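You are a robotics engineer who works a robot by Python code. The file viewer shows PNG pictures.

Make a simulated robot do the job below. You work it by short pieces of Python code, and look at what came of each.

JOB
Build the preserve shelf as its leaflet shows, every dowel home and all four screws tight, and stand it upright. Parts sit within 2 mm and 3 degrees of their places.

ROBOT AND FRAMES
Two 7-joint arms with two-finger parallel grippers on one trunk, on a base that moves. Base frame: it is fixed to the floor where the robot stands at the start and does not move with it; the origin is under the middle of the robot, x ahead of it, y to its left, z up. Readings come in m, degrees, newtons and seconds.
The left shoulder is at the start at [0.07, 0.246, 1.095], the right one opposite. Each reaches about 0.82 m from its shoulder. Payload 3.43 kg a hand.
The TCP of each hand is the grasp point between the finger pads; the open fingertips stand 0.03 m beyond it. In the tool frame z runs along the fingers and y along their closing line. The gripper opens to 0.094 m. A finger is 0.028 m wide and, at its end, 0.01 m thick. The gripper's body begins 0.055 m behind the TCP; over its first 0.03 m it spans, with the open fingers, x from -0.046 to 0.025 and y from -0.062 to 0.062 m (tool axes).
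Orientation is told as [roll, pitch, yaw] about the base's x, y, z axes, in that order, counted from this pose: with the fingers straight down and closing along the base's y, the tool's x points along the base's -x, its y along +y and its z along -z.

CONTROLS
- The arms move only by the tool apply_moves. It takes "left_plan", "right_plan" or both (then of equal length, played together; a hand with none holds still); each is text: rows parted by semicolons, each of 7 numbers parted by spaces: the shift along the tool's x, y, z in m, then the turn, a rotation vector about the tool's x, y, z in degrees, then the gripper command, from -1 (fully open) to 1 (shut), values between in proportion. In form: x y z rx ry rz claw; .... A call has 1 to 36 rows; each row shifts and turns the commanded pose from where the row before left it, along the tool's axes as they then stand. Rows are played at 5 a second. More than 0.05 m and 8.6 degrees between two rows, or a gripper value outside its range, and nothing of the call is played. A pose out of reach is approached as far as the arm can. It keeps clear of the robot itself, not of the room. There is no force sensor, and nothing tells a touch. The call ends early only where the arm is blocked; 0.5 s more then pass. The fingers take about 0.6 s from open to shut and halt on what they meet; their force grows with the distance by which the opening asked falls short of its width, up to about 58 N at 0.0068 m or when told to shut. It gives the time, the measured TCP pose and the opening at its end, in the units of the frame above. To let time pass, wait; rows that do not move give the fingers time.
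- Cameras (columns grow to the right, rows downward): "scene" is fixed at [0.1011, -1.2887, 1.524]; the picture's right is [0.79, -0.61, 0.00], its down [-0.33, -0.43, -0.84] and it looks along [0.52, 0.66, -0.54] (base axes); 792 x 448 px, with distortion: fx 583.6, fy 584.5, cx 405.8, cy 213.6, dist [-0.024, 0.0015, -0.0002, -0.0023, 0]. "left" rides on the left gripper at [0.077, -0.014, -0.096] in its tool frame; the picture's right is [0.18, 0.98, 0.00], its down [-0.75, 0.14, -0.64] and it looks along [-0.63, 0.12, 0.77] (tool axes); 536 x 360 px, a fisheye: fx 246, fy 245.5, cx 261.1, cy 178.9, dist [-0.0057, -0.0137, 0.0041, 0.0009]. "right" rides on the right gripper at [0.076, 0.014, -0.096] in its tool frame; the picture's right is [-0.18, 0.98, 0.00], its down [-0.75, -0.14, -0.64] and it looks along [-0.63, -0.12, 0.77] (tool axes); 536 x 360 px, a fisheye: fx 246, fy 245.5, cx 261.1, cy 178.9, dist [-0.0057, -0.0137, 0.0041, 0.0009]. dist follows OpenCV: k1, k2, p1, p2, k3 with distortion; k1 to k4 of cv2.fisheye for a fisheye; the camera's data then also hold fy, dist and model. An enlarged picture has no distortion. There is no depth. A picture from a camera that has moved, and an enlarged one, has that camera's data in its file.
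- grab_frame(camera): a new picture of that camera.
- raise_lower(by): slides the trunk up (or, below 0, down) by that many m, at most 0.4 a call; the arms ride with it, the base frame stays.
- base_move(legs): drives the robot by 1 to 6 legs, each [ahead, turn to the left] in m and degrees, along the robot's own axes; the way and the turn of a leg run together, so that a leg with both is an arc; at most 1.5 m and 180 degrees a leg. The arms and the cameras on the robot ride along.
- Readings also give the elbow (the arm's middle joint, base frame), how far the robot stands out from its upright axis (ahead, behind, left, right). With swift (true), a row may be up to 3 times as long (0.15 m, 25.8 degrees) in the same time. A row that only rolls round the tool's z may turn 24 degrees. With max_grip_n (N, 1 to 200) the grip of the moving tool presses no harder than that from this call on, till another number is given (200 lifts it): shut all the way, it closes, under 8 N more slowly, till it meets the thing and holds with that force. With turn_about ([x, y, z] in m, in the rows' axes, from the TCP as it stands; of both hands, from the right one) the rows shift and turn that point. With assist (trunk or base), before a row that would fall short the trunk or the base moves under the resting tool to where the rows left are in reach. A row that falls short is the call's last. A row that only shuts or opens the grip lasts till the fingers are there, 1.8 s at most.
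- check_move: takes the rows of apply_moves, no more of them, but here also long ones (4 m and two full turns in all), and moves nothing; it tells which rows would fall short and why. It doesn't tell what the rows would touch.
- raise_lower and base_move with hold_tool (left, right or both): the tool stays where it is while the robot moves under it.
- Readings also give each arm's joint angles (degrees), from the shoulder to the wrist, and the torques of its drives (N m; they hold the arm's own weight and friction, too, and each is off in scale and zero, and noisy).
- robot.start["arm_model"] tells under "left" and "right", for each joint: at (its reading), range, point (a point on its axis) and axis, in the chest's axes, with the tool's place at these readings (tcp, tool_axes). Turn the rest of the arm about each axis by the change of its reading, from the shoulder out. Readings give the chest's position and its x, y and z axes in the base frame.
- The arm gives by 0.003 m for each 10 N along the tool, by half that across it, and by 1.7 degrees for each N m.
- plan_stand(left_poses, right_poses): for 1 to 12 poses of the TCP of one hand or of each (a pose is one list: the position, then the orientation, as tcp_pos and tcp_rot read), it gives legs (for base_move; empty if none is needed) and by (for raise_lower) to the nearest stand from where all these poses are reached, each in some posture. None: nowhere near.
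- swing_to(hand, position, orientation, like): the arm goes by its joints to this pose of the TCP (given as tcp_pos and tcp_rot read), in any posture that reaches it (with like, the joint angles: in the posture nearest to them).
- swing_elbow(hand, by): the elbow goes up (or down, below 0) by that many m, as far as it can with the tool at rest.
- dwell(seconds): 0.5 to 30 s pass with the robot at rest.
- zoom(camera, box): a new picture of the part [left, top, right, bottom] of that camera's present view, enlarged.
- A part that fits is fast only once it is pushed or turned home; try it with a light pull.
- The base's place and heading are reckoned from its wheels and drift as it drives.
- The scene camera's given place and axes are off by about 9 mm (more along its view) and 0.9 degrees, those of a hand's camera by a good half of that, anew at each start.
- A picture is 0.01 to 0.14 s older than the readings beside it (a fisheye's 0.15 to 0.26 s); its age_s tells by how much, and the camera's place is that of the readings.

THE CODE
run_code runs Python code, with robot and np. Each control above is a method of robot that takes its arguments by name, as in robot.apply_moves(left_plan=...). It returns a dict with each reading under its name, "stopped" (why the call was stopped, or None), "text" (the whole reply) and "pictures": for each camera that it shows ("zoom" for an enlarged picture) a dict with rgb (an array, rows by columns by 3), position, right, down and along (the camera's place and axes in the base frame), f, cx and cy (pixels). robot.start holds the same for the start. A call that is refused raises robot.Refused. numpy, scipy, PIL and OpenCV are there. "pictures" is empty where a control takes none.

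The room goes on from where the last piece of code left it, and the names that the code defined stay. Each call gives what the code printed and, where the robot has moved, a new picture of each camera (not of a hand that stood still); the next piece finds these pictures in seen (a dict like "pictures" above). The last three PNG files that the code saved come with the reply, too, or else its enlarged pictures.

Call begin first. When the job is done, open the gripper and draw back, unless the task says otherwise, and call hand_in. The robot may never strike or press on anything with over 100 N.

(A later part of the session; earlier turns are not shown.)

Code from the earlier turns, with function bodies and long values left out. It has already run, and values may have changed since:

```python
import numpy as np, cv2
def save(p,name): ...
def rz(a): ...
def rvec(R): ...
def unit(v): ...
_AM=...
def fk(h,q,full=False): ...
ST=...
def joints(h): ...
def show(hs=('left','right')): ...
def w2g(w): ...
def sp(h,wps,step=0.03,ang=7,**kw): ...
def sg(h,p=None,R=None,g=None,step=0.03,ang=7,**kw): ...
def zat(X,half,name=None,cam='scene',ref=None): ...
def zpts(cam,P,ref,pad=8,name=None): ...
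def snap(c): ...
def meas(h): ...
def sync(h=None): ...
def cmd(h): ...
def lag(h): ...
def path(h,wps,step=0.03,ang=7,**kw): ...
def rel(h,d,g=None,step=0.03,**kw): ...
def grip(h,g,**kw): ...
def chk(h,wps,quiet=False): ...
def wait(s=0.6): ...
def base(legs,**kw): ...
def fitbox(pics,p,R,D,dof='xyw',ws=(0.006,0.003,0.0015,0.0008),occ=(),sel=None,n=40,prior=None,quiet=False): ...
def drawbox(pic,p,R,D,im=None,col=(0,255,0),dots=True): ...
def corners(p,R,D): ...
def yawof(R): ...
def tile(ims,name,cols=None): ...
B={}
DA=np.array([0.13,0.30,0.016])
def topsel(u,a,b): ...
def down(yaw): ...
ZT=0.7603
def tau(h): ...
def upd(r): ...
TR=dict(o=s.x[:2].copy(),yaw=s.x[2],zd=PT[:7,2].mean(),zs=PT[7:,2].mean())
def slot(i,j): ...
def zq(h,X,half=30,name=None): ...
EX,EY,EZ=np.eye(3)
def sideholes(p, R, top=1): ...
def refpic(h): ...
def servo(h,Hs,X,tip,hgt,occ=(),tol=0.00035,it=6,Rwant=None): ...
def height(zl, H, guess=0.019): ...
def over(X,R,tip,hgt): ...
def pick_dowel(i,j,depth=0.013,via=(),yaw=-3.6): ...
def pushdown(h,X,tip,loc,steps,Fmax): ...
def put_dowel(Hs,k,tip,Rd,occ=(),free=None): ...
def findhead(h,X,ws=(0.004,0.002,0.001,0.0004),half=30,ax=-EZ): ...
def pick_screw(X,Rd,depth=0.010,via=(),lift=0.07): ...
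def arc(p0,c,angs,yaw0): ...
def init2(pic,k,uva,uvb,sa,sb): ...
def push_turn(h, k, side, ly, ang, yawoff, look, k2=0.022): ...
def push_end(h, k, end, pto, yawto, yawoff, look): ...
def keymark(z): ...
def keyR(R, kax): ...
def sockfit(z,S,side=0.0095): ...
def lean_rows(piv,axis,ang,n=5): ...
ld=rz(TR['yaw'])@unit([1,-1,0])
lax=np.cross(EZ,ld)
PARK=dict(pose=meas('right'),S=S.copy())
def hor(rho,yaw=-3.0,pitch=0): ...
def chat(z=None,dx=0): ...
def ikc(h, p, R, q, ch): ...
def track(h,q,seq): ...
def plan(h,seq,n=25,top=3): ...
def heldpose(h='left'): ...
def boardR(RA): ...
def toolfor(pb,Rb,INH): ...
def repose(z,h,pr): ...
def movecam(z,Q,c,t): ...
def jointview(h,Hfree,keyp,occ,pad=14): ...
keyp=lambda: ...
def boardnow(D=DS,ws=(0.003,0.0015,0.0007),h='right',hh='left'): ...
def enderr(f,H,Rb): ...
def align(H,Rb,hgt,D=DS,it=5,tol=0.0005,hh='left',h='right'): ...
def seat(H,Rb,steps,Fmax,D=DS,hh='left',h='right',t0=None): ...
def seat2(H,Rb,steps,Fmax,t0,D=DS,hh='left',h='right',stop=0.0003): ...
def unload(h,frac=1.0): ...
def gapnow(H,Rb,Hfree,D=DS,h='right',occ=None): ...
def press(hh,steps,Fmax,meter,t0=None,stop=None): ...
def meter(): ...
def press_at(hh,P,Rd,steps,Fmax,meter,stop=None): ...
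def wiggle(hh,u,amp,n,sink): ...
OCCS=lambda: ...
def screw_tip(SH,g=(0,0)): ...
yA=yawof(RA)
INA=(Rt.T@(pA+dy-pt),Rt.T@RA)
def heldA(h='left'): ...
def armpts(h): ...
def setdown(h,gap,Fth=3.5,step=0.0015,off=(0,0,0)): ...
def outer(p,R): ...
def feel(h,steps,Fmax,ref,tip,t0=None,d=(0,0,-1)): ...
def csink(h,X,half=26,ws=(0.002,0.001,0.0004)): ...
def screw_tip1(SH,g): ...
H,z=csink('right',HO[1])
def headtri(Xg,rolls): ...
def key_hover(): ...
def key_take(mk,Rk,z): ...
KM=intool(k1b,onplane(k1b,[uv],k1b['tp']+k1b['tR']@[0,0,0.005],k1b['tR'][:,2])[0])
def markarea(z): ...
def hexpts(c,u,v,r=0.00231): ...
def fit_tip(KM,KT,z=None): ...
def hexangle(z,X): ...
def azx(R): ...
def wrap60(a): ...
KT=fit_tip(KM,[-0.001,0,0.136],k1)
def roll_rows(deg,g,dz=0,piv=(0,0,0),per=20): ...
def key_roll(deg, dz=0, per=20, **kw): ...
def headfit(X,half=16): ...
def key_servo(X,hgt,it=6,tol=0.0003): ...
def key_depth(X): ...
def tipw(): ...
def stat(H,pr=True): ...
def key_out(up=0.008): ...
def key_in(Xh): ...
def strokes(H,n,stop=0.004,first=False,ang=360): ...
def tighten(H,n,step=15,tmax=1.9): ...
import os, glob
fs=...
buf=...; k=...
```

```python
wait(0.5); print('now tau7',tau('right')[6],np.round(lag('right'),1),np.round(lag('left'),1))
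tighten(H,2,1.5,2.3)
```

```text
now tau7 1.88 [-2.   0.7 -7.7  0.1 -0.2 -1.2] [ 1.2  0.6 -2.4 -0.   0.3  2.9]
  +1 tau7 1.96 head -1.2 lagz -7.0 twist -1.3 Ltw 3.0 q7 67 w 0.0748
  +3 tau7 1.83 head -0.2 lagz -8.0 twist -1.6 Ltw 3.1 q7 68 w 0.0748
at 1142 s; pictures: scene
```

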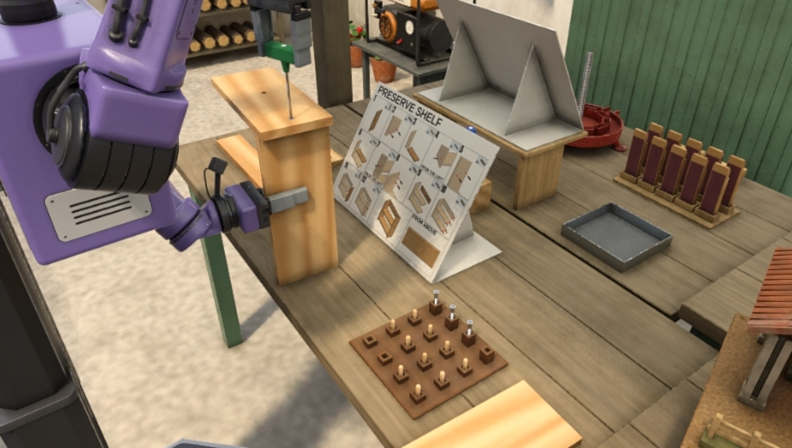

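View /workdir/runs/start0/leaf.png

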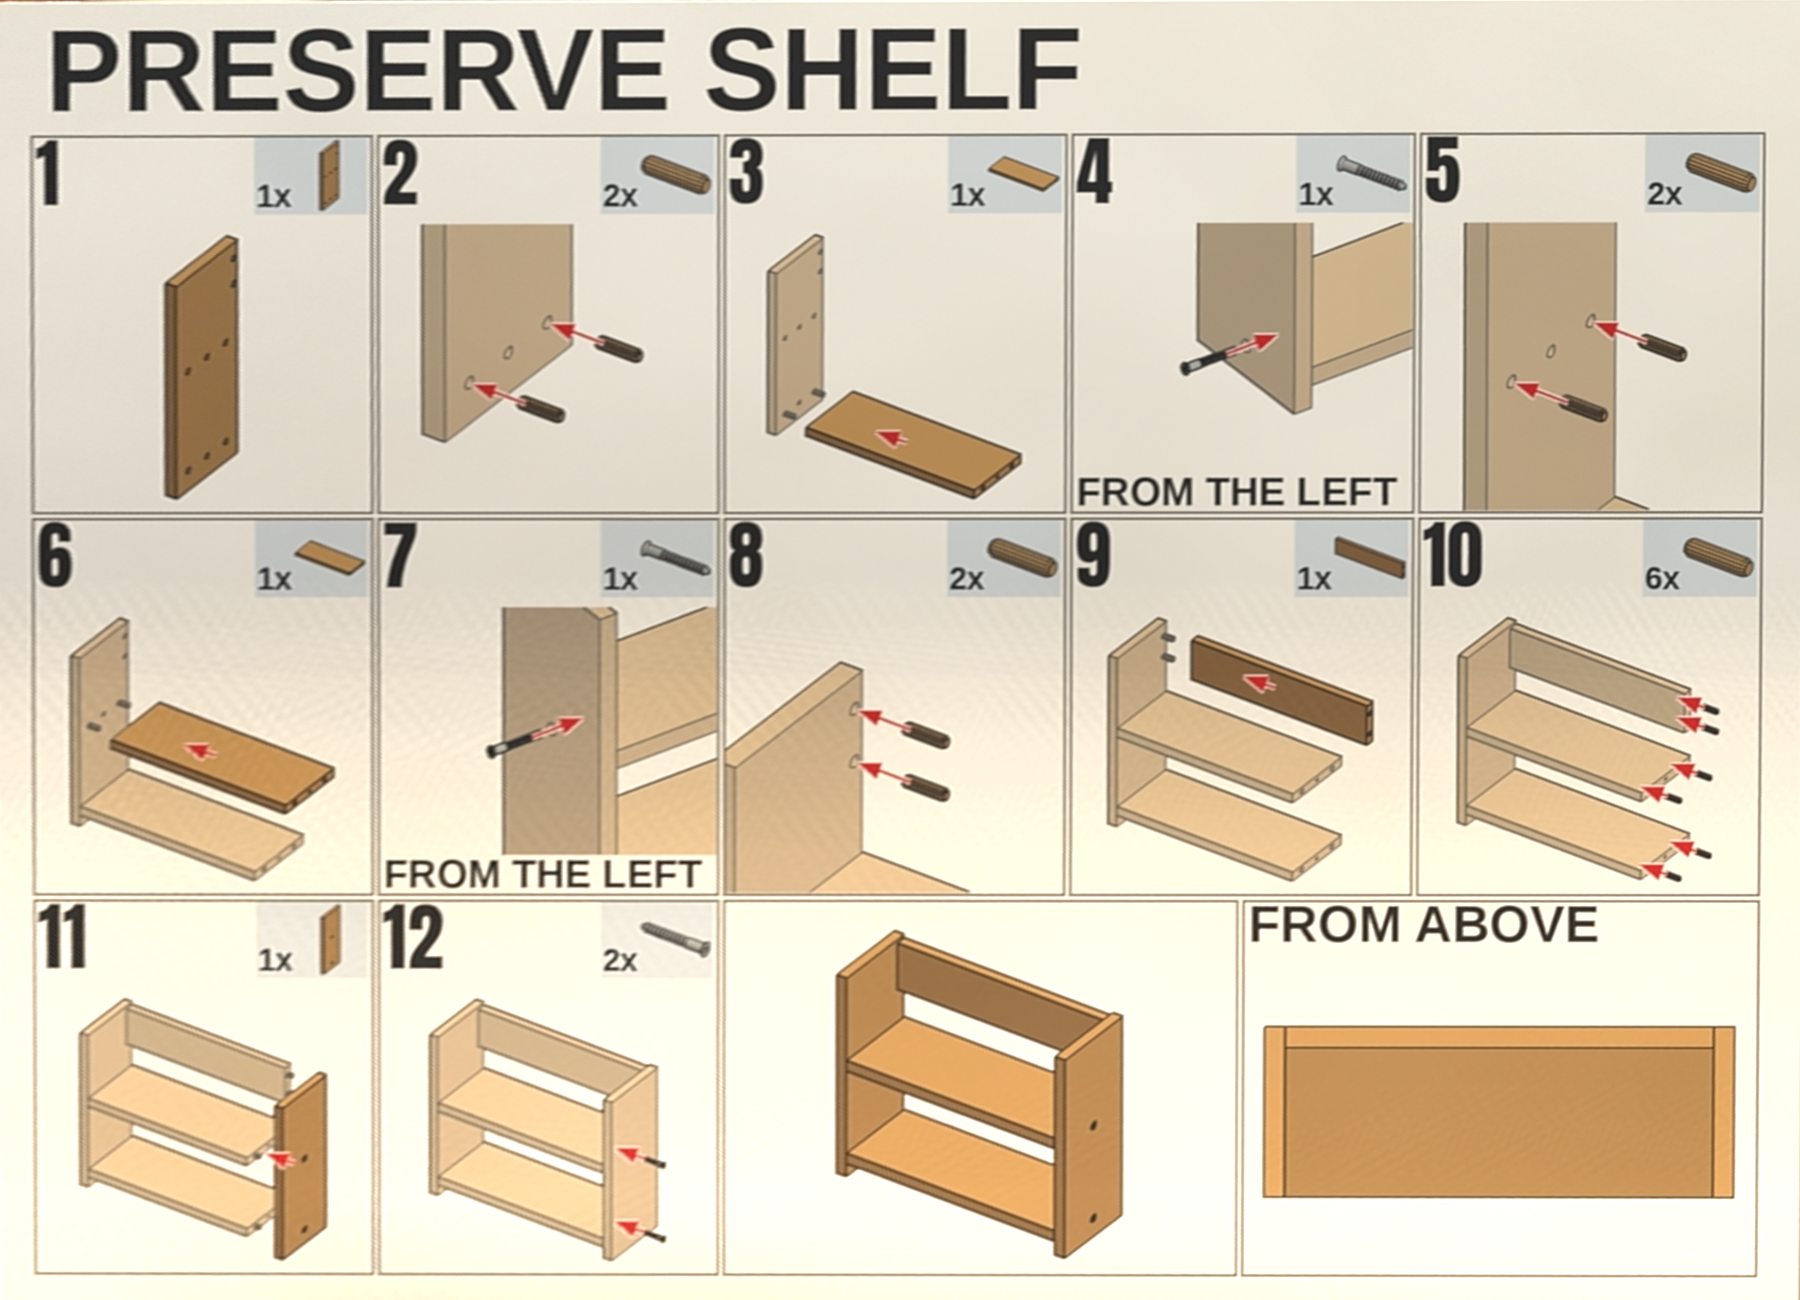

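```python
T=[]
for k in range(5): wait(0.5); T.append(tau('right')[6])
print(T,np.mean(T))
z=zq('right',H,14); z2=zat(H,22)
tile([z['rgb'],z2['rgb']],'a.png')
```

```text
[np.float64(1.9), np.float64(1.91), np.float64(1.82), np.float64(1.86), np.float64(1.87)] 1.8719999999999999
at 1144 s; pictures: scene, a.png
```

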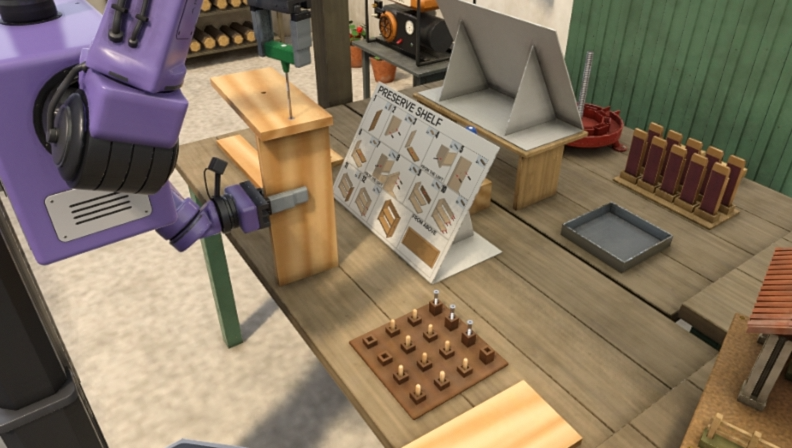

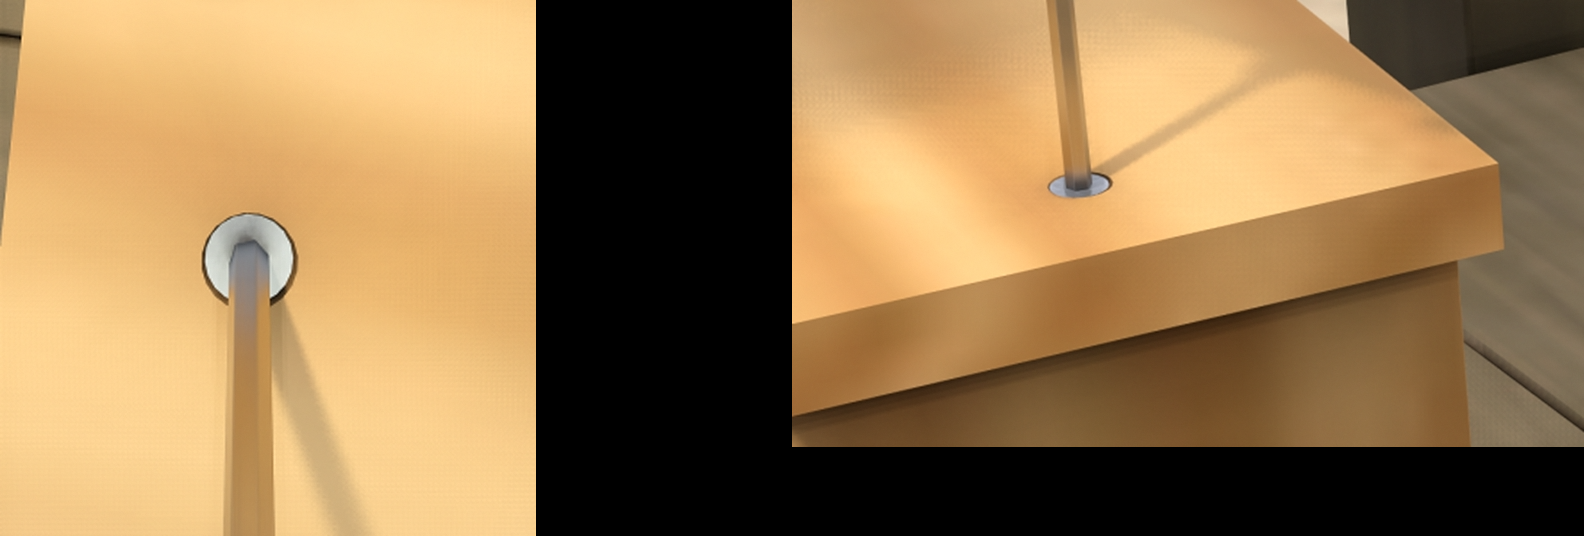

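```python
def Ayaw():
    z=zpts('scene',corners(*heldA(),DA),snap('scene'),10)
    f=fitbox([z],*heldA(),DA,dof='xyw',ws=(0.006,0.003,0.0015,0.0008),sel=lambda u,a,b:True,quiet=True); return yawof(f[1]),f,z
def t7avg(n=3):
    T=[]
    for k in range(n): wait(0.5); T.append(tau('right')[6])
    return float(np.mean(T))
def hk():
    pt,Rt=meas('right'); return zq('right',pt+Rt@[0,0,0.02],70)
y0,f0,za=Ayaw(); a0=azx(meas('right')[1]); k0=hk()
for k in range(2):
    tighten(H,1,4,2.3); t=t7avg(); y1,f1,zb=Ayaw(); print('tau %.2f board %.2f hand %.2f'%(t,y1-y0,azx(meas('right')[1])-a0))
    if t>2.25: break
k1=hk()
tile([k0['rgb'],k1['rgb'],drawbox(zb,*f1)],'a.png')
```

```text
+4 tau7 2.05 head -0.1 lagz -8.1 twist -1.8 Ltw 3.4 q7 70 w 0.0748
tau 2.04 board -0.41 hand -3.58
  +4 tau7 2.41 head -0.2 lagz -8.0 twist -2.1 Ltw 3.8 q7 73 w 0.0748
tau 2.31 board -0.64 hand -7.67
at 1150 s; pictures: scene, right
```

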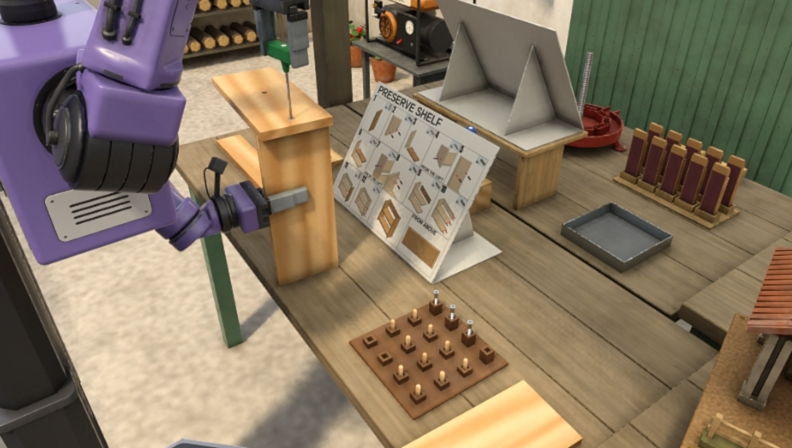

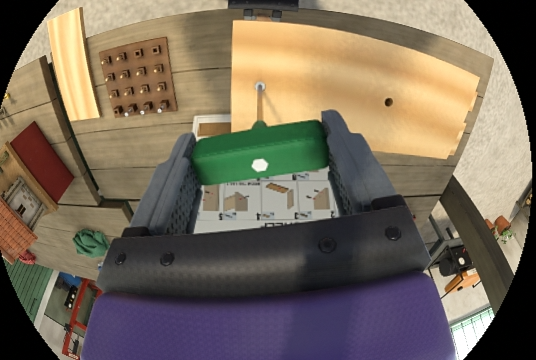

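View /workdir/runs/start0/a.png

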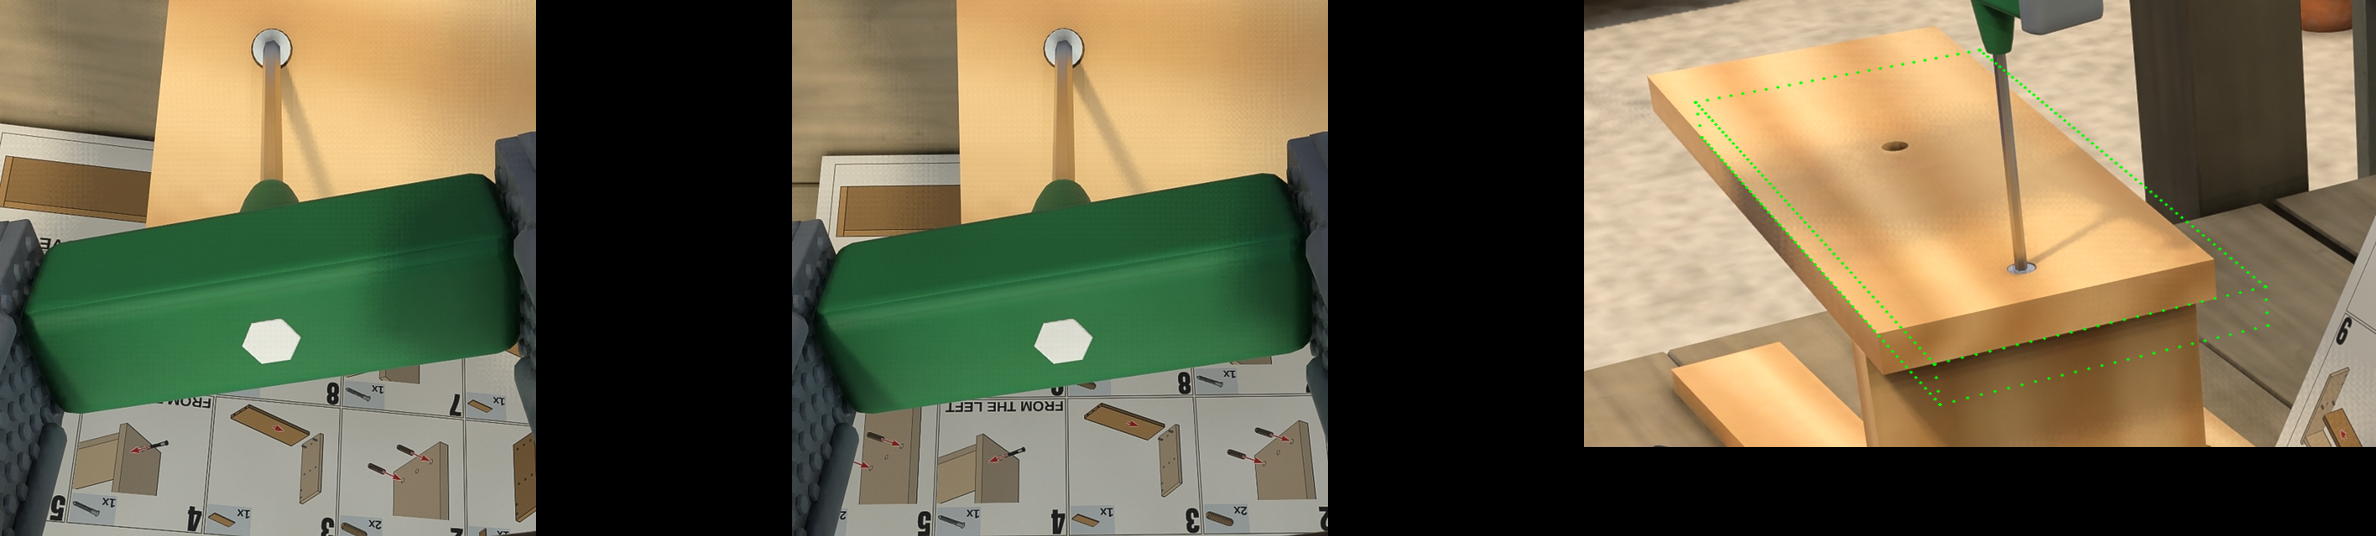

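```python
last=2.31
for k in range(3):
    tighten(H,1,3,3); t=t7avg(); print('tau %.2f'%t)
    if t>2.62 or t<last-0.05: break
    last=t
```

```text
+3 tau7 2.60 head -0.2 lagz -8.1 twist -2.7 Ltw 4.1 q7 75 w 0.0748
tau 2.35
  +3 tau7 2.21 head 0.4 lagz -8.7 twist -2.7 Ltw 4.1 q7 77 w 0.0748
tau 2.44
  +3 tau7 1.89 head -0.0 lagz -8.3 twist -2.7 Ltw 4.3 q7 81 w 0.0748
tau 2.52
at 1158 s; pictures: scene, right, left
```

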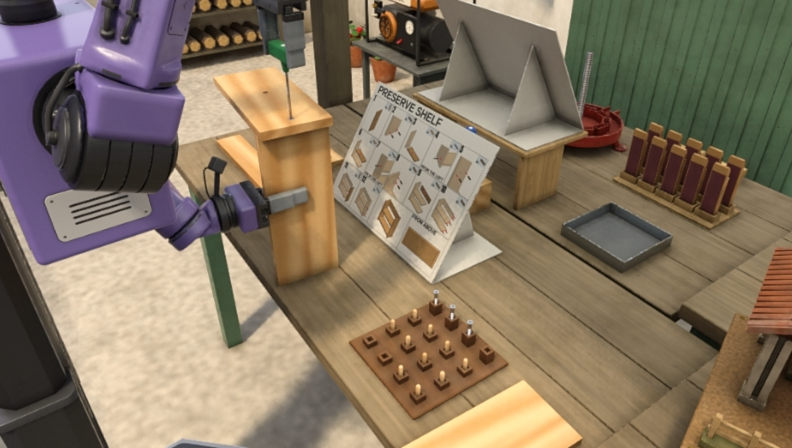

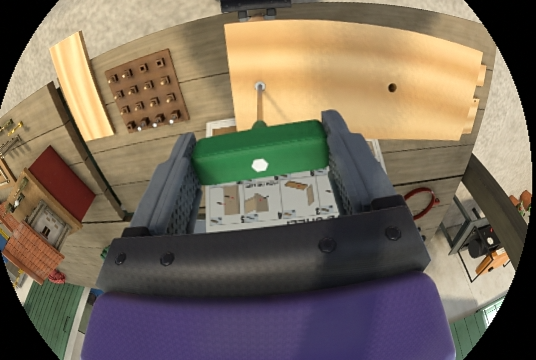

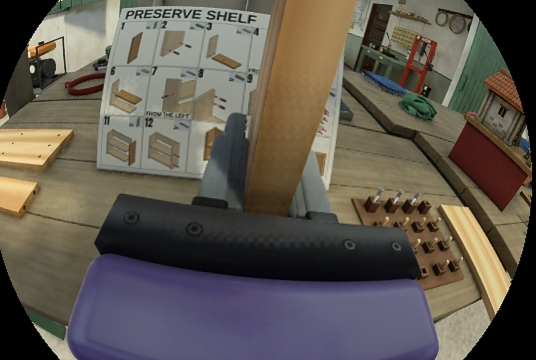

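```python
for k in range(5):
    key_roll(-3,per=3,settle=0.5); t=tau('right')[6]; print('tau7 %.2f'%t,np.round(lag('right'),1),np.round(lag('left'),1))
    if t<0.35: break
Xh=key_out(0.03); wait(0.6); print(np.round(lag('right'),1),np.round(lag('left'),1)); show()
z=zq('right',H,14); z2=zat(H,22)
tile([z['rgb'],z2['rgb']],'b.png')
```

```text
tau7 1.93 [-0.8  0.7 -8.2 -0.1 -0.1 -1.1] [ 2.4  0.5 -2.   0.2  0.2  3.1]
tau7 1.12 [-0.9  0.1 -8.1 -0.2 -0.   0.2] [ 2.1  0.7 -2.1  0.3  0.2  2.2]
tau7 0.59 [-2.1  1.9 -8.2 -0.5 -0.1  1.5] [ 1.6  0.9 -2.3  0.3  0.2  1.2]
tau7 0.19 [-2.1  0.2 -8.2 -0.4  0.   1.7] [ 1.3  1.1 -1.6  0.1  0.3  0.6]
[-3.  -0.4 -5.5  0.2  0.1 -0.1] [ 1.4  0.2 -1.1 -0.1  0.3 -0. ]
left [0.5175, -0.4296, 0.9568] [-142.9, 89.5, 33.4] w 0.0201 q [17.1, 27.7, 92.5, 115.5, -104.5, 103.2, 58.9] el [0.3161, -0.0819, 0.9948]
right [0.5393, -0.4308, 1.2725] [0.0, 0.0, 6.2] w 0.0748 q [157.4, 7.4, 54.9, 96.3, 4.1, -92.0, 76.7] el [0.3413, -0.6991, 1.5111]
base [0.1519, -0.4321, -2.1] chest [0.1521, -0.4332, 1.2491] t 1166.1
at 1166 s; pictures: scene, right, left, b.png
```

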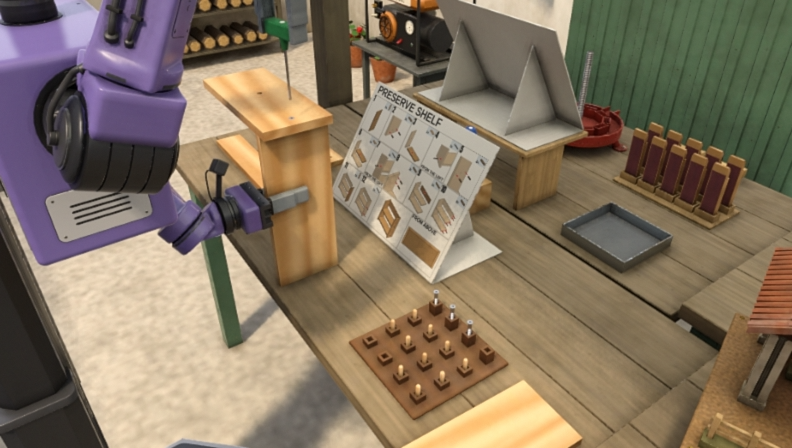

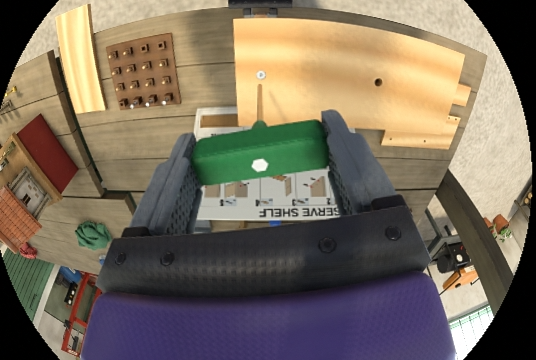

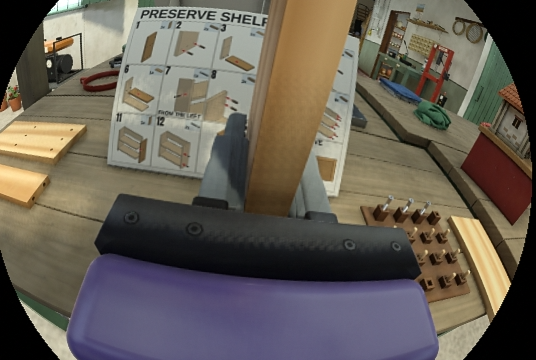

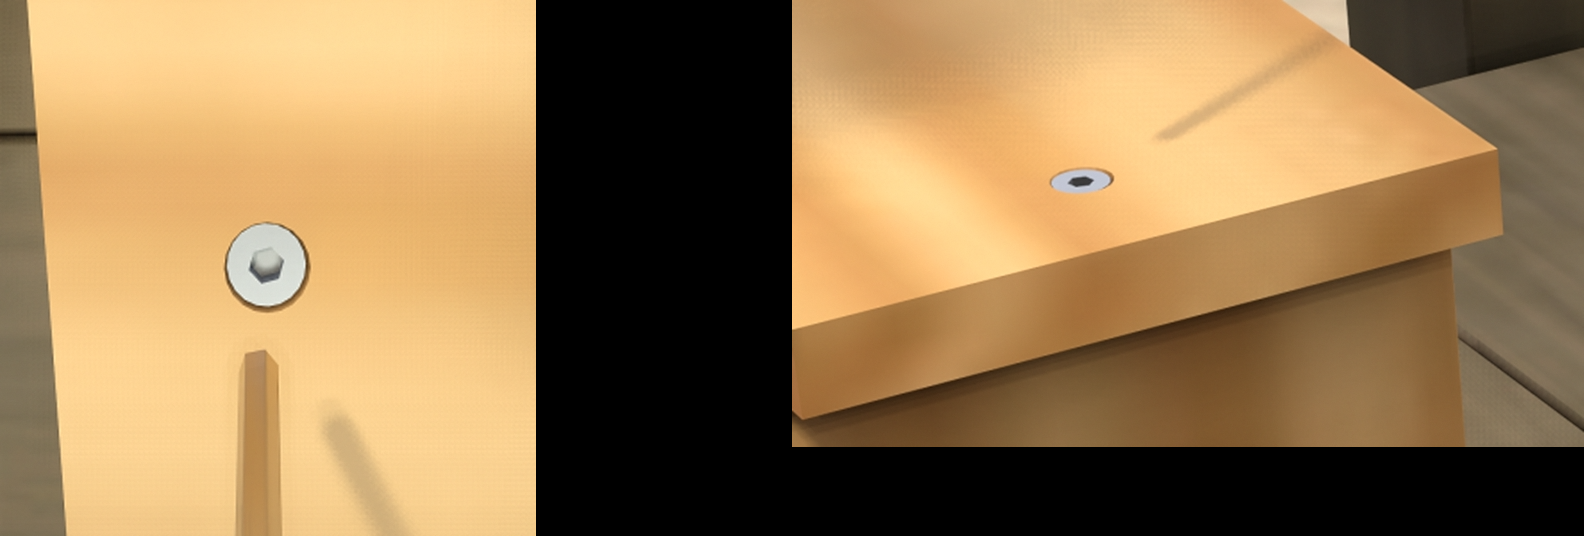

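```python
src='''
def sockfind(S,wide=True):
    z=zq('right',S,20); c=z['tp']+z['tR']@KT; occ=[(c-z['tR'][:,2]*0.06,z['tR'],np.array([0.006,0.007,0.122]))]
    if wide:
        p,R,D=fitbox([z],S-[0,0,0.0001],rz(TR['yaw']),np.array([0.018,0.018,0.0002]),dof='xy',ws=(0.005,0.003,0.001,0.0004),sel=topsel,n=120,occ=occ,quiet=True); S=p+[0,0,0.0001]
    p,R,D=fitbox([z],S-[0,0,0.0001],rz(TR['yaw']),np.array([0.0095,0.0095,0.0002]),dof='xy',ws=(0.0015,0.001,0.0004),sel=topsel,n=60,occ=occ,quiet=True)
    ST.im=drawbox(z,p,R,D); return p+[0,0,0.0001],z
def park1(yaw,via=()):
    S=PARK['S']; Rk=keyR(down(yaw),unit(KT-KM))
    sp('right',list(via)+[(over(S,Rk,KT,0.10),Rk),(over(S,Rk,KT,0.022),Rk,None,0.015)],settle=0.6)
    S1,z=sockfind(S); print('socket',(S1-S)*1000,'tip err',(S1-(z['tp']+z['tR']@KT))*1000); return S1
def park2(S):
    for k in range(4):
        S,z=sockfind(S,False); e=S+[0,0,0.004]-(z['tp']+z['tR']@KT); print(' err',np.round(e*1000,1))
        if np.linalg.norm(e[:2])<0.0007 and abs(e[2])<0.0015: break
        rel('right',e*(1 if k==0 else 0.8),step=0.006,free=False,settle=0.6)
    if feel('right',[0.009,0.007,0.007],6,S,KT): raise RuntimeError('touched early')
    ld=rz(TR['yaw'])@unit([1,-1,0]); lax=np.cross(EZ,ld)
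    sp('right',lean_rows(S-[0,0,0.0115],lax,14),free=False,settle=0.5); print('leaned',np.round(lag('right'),1))
    feel('right',[0.001]*5,2.5,S,KT); return S
def park3(S):
    PARK['pose']=meas('right'); PARK['S']=S; p,R=cmd('right')
    grip('right',w2g(0.079),settle=0.5); grip('right',w2g(0.09),settle=0.5)
    path('right',[(p-R[:,2]*0.045,None,None,0.01),(p-R[:,2]*0.10,None)],settle=0.5)
'''
open('lib26.py','w').write(src); exec(src)
print(PARK['S'],ld,lax,np.cross(EZ,ld))
sync('right'); p,R=cmd('right')
S1=park1(-3.6,via=[(np.array([0.56,-0.62,1.27]),down(0)),(np.array([0.63,-0.80,1.2]),None)])
save(ST.im,'c.png')
```

```text
[ 0.6537 -0.8273  0.7888] [ 0.6611 -0.7503  0.    ] [ 0.7503  0.6611 -0.    ] [ 0.7503  0.6611 -0.    ]
socket [ 1.7454 -0.5509  0.    ] tip err [  4.5771  -1.0975 -20.8806]
at 1172 s; pictures: scene, right, left, c.png
```

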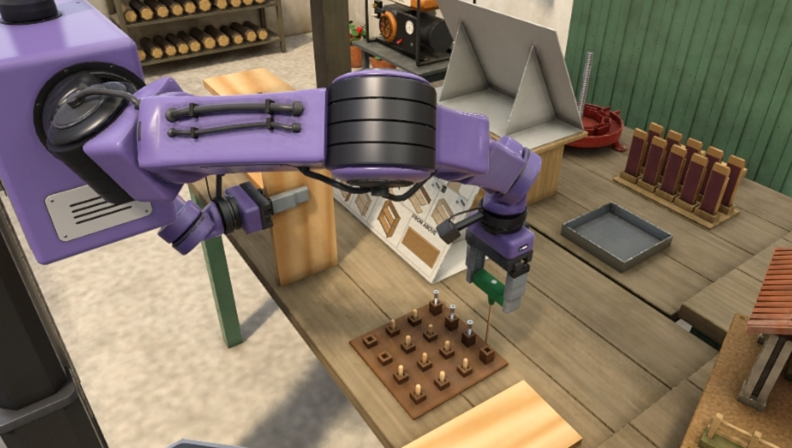

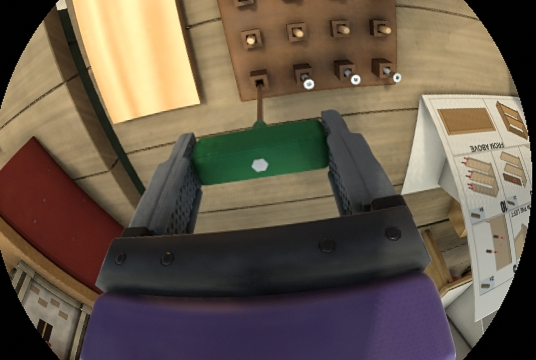

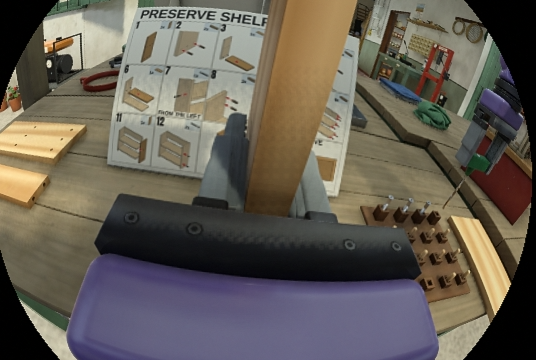

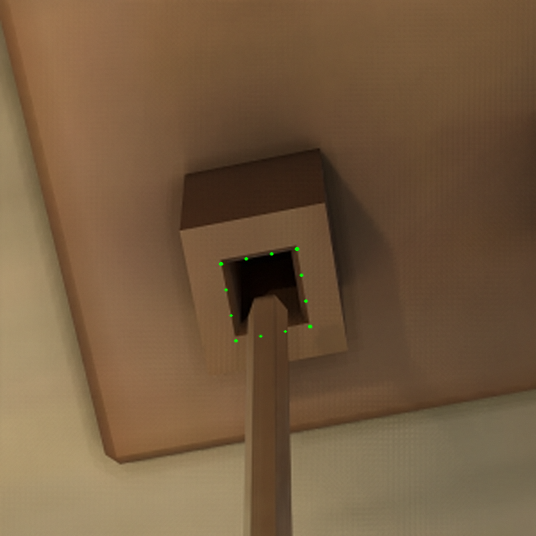

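```python
S1=park2(S1)
z=zq('right',S1,24); z2=zat(S1+[0,0,0.04],50); tile([z['rgb'],z2['rgb']],'b.png')
```

```text
err [  4.6  -1.1 -16.9]
 err [-0.7  0.1 -0.2]
 err [-0.8  0.  -0.3]
 err [0.5 0.3 0.3]
  tip [-1.8 -0.3 -4.5] F [ 0.1  0.1 -0.7] lag [ 1.8 -0.1 -0.2 -0.2 -0.2  0.1]
  tip [ -0.9  -1.  -12.1] F [ 0.2  0.2 -0.5] lag [ 1.   0.5  0.4 -0.2 -0.1  0. ]
  tip [ -2.1  -0.7 -19.1] F [ 0.2  0.2 -0.6] lag [ 2.2  0.1  0.4 -0.2 -0.1  0.1]
leaned [ 1.5 -0.4  0.2 -0.2 -0.1  0.1]
  tip [ -2.7   1.4 -19.1] F [-0.3  0.1  1.5] lag [ 1.4 -0.3 -0.4 -0.3 -0.3  0.1]
  tip [ -2.9   2.  -18.7] F [-0.2  0.6  3.9] lag [ 1.6 -0.4 -1.7 -0.5 -0.3 -0. ]
at 1184 s; pictures: scene, right, left, b.png
```

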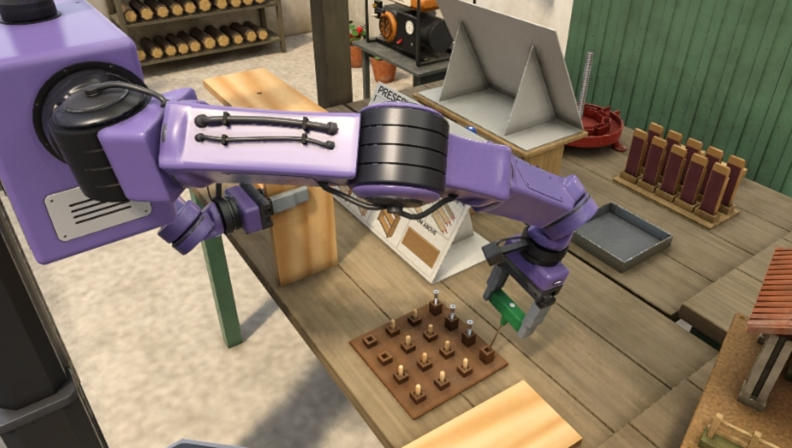

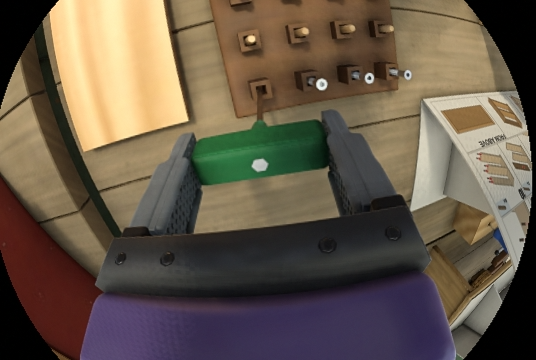

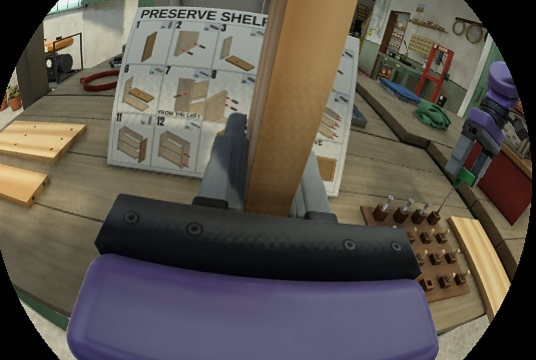

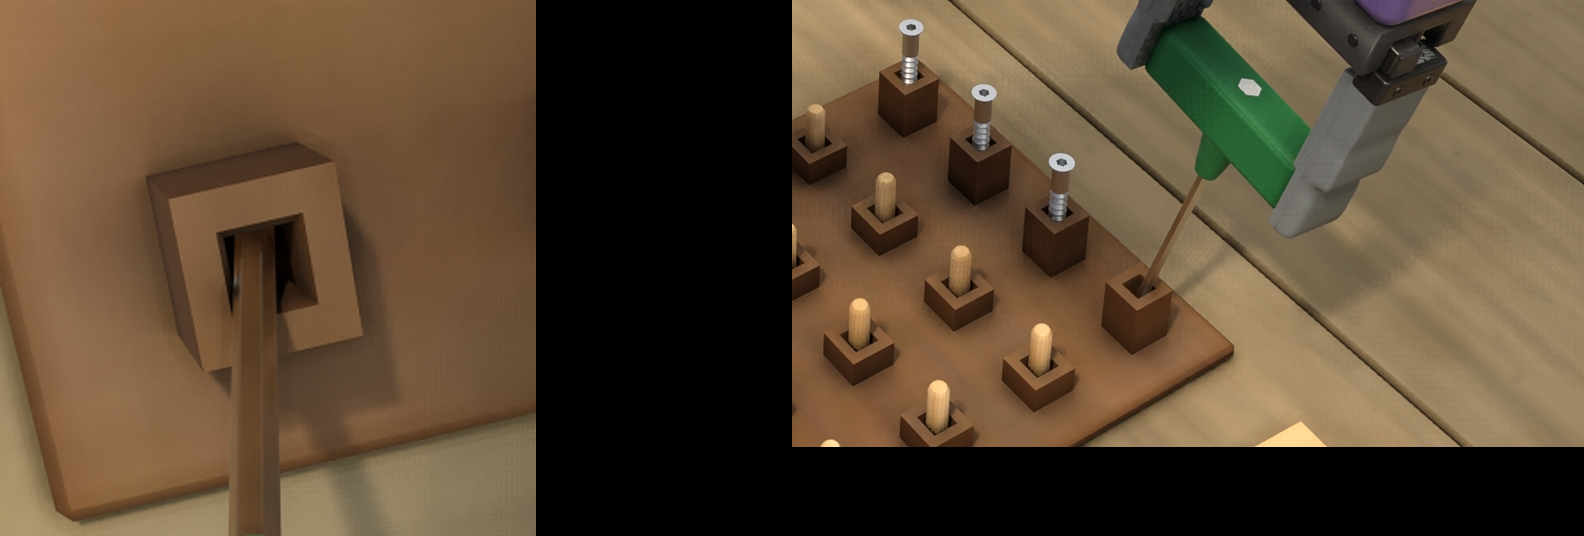

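```python
rel('right',[0,0,0.0007],free=False,settle=0.5)
park3(S1)
z2=zat(S1+[0,0,0.04],50); save(z2,'c.png'); show()
```

```text
left [0.5173, -0.4297, 0.9568] [-143.4, 89.6, 33.1] w 0.0201 q [17.0, 27.6, 92.5, 115.2, -104.6, 103.2, 59.2] el [0.3133, -0.08, 0.9941]
right [0.6924, -0.8721, 0.9989] [10.3, 9.8, -2.8] w 0.0899 q [108.0, 50.3, 45.3, 64.6, -25.9, -92.5, 30.9] el [0.4063, -0.8946, 1.2932]
base [0.1519, -0.4321, -2.1] chest [0.1519, -0.434, 1.2524] t 1190.0
at 1190 s; pictures: scene, right, left, c.png
```

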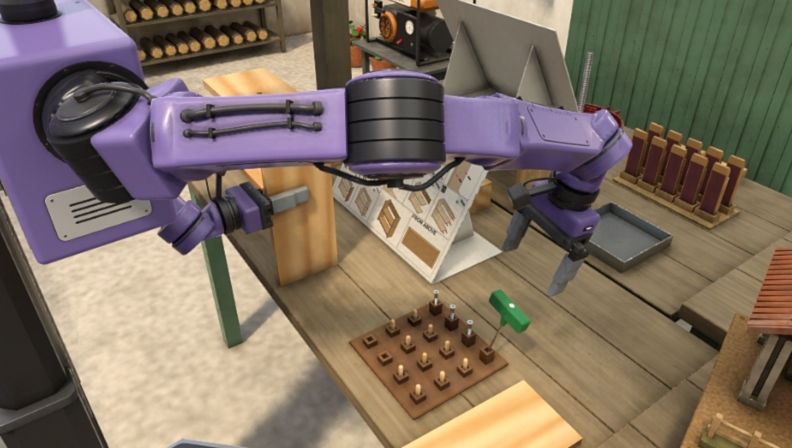

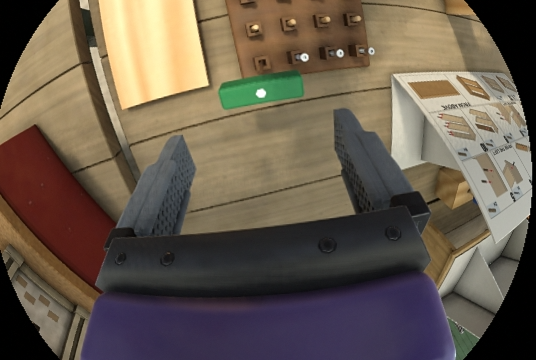

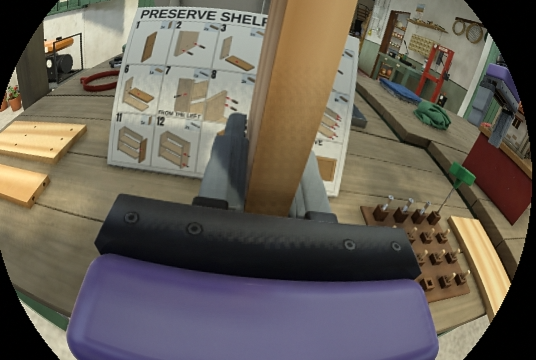

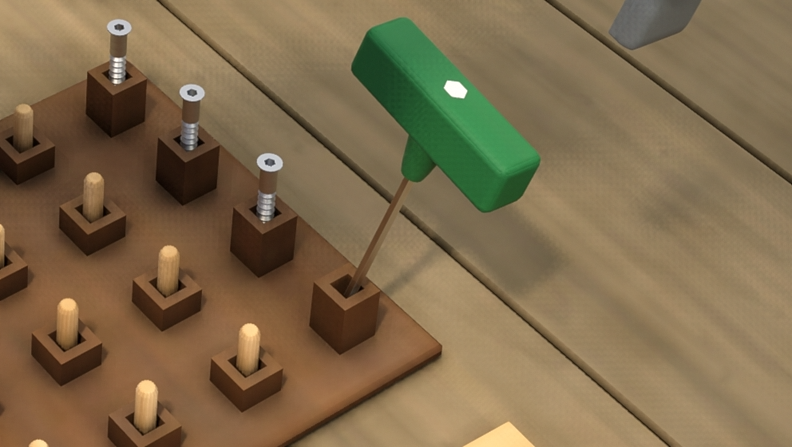

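```python
sg('right',[0.64,-0.85,1.12],down(-3.6))
sync('left'); sg('left',cmd('left')[0]+[0,0,0.04],step=0.01,settle=0.5)
print(yA, heldA()[0], np.round(tau('left'),1))
base([[-0.13,0]],hold_tool='left'); show()
p,R=cmd('left'); P1=np.array([0.53,-0.247,0.997])
chk('left',[(P1,hor(-180,yA)),(None,hor(-90,yA)),(None,hor(0,yA)),(P1-[0,0,0.09],None)])
```

```text
-3.765442926217062 [ 0.5481 -0.3112  1.1352] [ 7.1 -2.8  4.4  9.3 -2.5 -1.5 -0.4]
base [0.0257, -0.4275, -2.0] out [0.563, 0.272, 0.408, 0.573]
left [0.5185, -0.4303, 0.9955] [-91.1, 89.8, 85.1] w 0.0201 q [32.3, 25.7, 100.4, 108.6, -80.9, 91.1, 63.2] el [0.2553, -0.0908, 1.0222]
right [0.5076, -0.8467, 1.1181] [0.3, 0.3, -4.0] w 0.0899 q [138.2, 64.3, 39.2, 96.1, -40.6, -99.8, 54.4] el [0.1857, -0.9355, 1.3414]
base [0.0257, -0.4275, -2.0] chest [0.022, -0.4292, 1.2503] t 1197.3
every row is in reach
at 1197 s; pictures: scene, right, left
```

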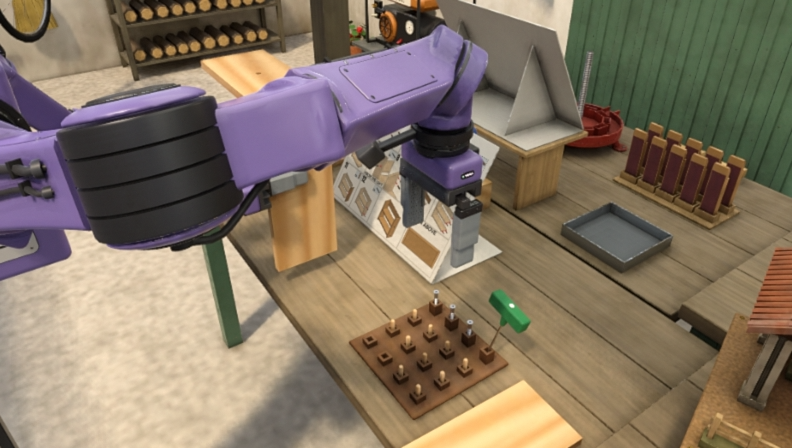

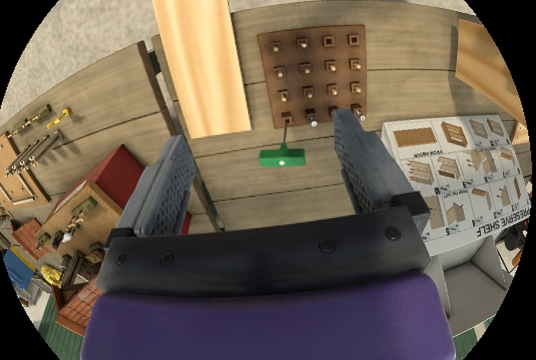

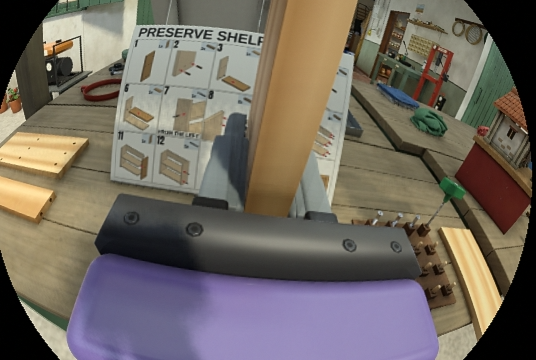

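```python
sg('left',P1,hor(-180,yA),step=0.025,settle=0.5); show(['left'])
sg('left',None,hor(-90,yA),ang=5,settle=0.5); show(['left'])
im1=snap('scene')['rgb']
sg('left',None,hor(0,yA),ang=5,settle=0.6); show(['left'])
pa,Ra=heldA(); print(pa,rvec(Ra),corners(pa,Ra,DA)[:,2]-ZT); save(im1,'c.png')
```

```text
left [0.5289, -0.247, 0.9972] [73.2, 89.9, -110.5] w 0.0201 q [33.6, 60.7, 100.9, 123.1, -74.5, 78.0, 86.4] el [0.2056, 0.0493, 1.1156]
base [0.0257, -0.4275, -2.0] chest [0.0228, -0.4278, 1.2494] t 1200.1
left [0.5292, -0.2479, 0.9975] [-89.9, -0.2, 86.2] w 0.0201 q [38.6, 61.3, 95.4, 123.3, -74.4, 80.1, -3.1] el [0.2136, 0.0515, 1.1237]
base [0.0257, -0.4275, -2.0] chest [0.0227, -0.4278, 1.2497] t 1205.8
left [0.529, -0.248, 0.9965] [58.9, -89.8, -62.4] w 0.0201 q [43.3, 61.2, 90.4, 123.2, -74.2, 82.2, -92.5] el [0.2225, 0.0512, 1.1284]
base [0.0257, -0.4275, -2.0] chest [0.0227, -0.4279, 1.2496] t 1210.6
[ 0.5426 -0.3674  0.8573] [ 0.2572 -0.0928 -3.6025] [0.0882 0.1042 0.0896 0.1056 0.0884 0.1044 0.0898 0.1058]
at 1211 s; pictures: scene, left, c.png
```

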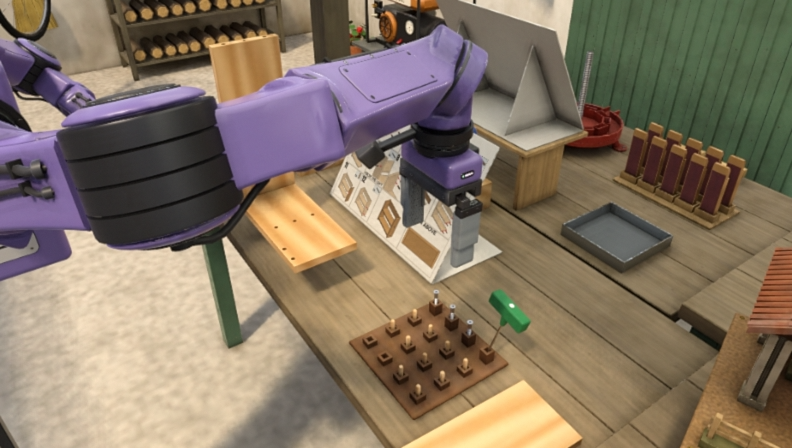

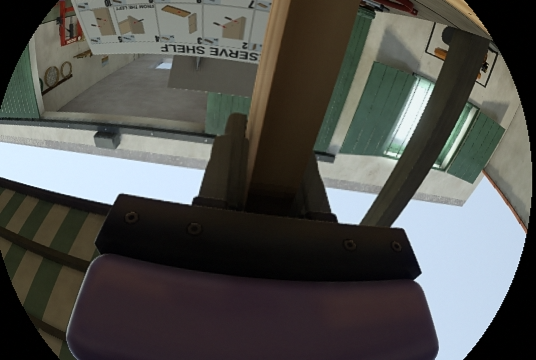

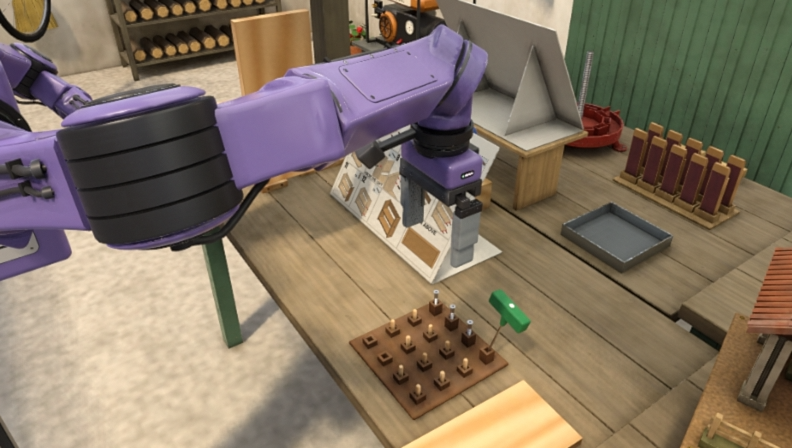

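```python
rel('left',[0,0,-0.06],step=0.015,settle=0.5)
ok=setdown('left',0.026,Fth=4.0,off=INA[0]); pa,Ra=heldA(); print(ok,corners(pa,Ra,DA)[::2,2]-ZT)
if ok:
    grip('left',w2g(0.028),settle=0.5); grip('left',w2g(0.05),settle=0.5)
    p,R=cmd('left'); sp('left',[(p-R[:,2]*0.095,None,None,0.02)],settle=0.5); show(['left'])
```

```text
[-0.  -0.1 -0.2] -0.0 z 0.9140
   [-0.9  0.6  0.7] -0.2 z 0.9127
   [-0.7  0.7  0.7] 0.4 z 0.9106
   [ 0.8 -0.8 -0.7] 0.5 z 0.9090
   [-1.2  1.2  1.7] -0.1 z 0.9081
   [0.2 0.5 2.4] -0.0 z 0.9065
   [0.3 1.6 6.4] -1.4 z 0.9064
True [-0.0006 -0.0011 -0.0007 -0.0013]
left [0.4345, -0.2407, 0.9041] [136.5, -89.8, -140.2] w 0.0502 q [30.1, 58.3, 82.1, 117.1, -97.8, 95.9, -88.4] el [0.1958, 0.0446, 1.0948]
base [0.0257, -0.4275, -2.0] chest [0.0204, -0.4291, 1.2505] t 1227.0
at 1227 s; pictures: scene, left
```

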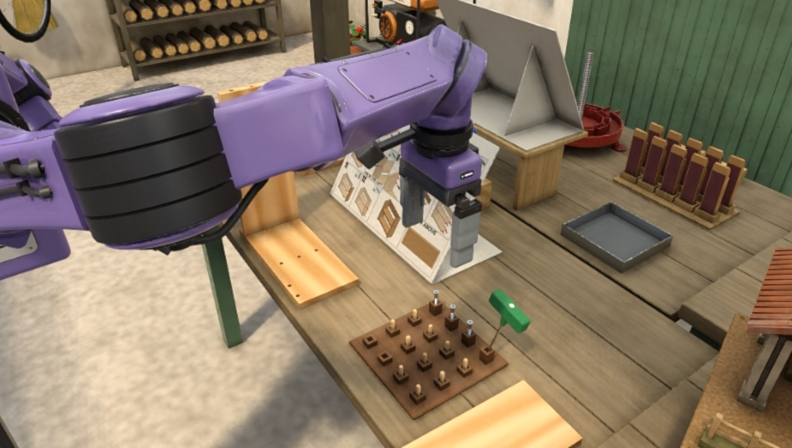

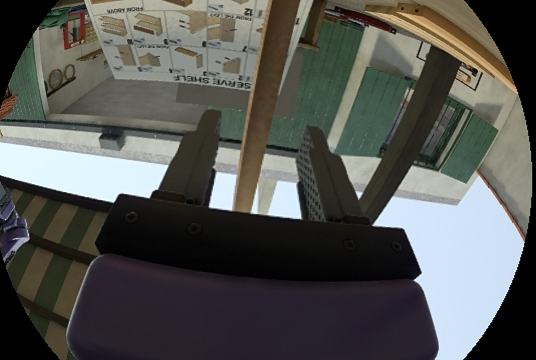

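```python
B['A']=(np.r_[pa[:2],ZT+0.008],rz(yawof(Ra)),DA); Hs=sideholes(*B['A'][:2]); print(Hs)
Rd=down(-3.6)
chk('right',[(slot(2,3)+[0,0,0.075],Rd),(slot(2,3)+[0,0,0.016],Rd),(slot(2,3)+[0,0,0.09],Rd),(Hs[2]+[0,0,0.1],Rd),(Hs[2]+[0,0,0.02],Rd),(Hs[4]+[0,0,0.02],Rd)])
print(_AM['right'][2].shape, np.round(fk('right',joints('right'),True)[2],3), np.round(fk('right',joints('right'))[0],3), _AM['right'][5], _AM['left'][5])
```

```text
[[ 0.477  -0.4921  0.7763]
 [ 0.4793 -0.4562  0.7763]
 [ 0.501  -0.3834  0.7763]
 [ 0.5409 -0.386   0.7763]
 [ 0.5809 -0.3886  0.7763]
 [ 0.51   -0.2437  0.7763]
 [ 0.55   -0.2463  0.7763]
 [ 0.5899 -0.2489  0.7763]]
right hand would fall short: row 24 (row 24: the arm would meet the robot's body; short by 0.011 m and 0.0 degrees; the last pose is in reach with the trunk moved by -0.05 m; with assist the robot looks for a place from which the rows are in reach)
(7, 3) [[ 0.07  -0.177  0.   ]
 [ 0.07  -0.246  0.   ]
 [ 0.095 -0.324  0.028]
 [ 0.182 -0.499  0.091]
 [ 0.292 -0.485  0.087]
 [ 0.501 -0.401  0.058]
 [ 0.501 -0.401  0.003]] [ 0.501 -0.4   -0.132] [[ -66.  170.]
 [ -23.  147.]
 [-147.  147.]
 [   2.  144.]
 [-164.  164.]
 [-164.  164.]
 [-172.  172.]] [[ -66.  170.]
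 [ -23.  147.]
 [-147.  147.]
 [   2.  144.]
 [-164.  164.]
 [-164.  164.]
 [-172.  172.]]
at 1227 s; pictures: scene
```

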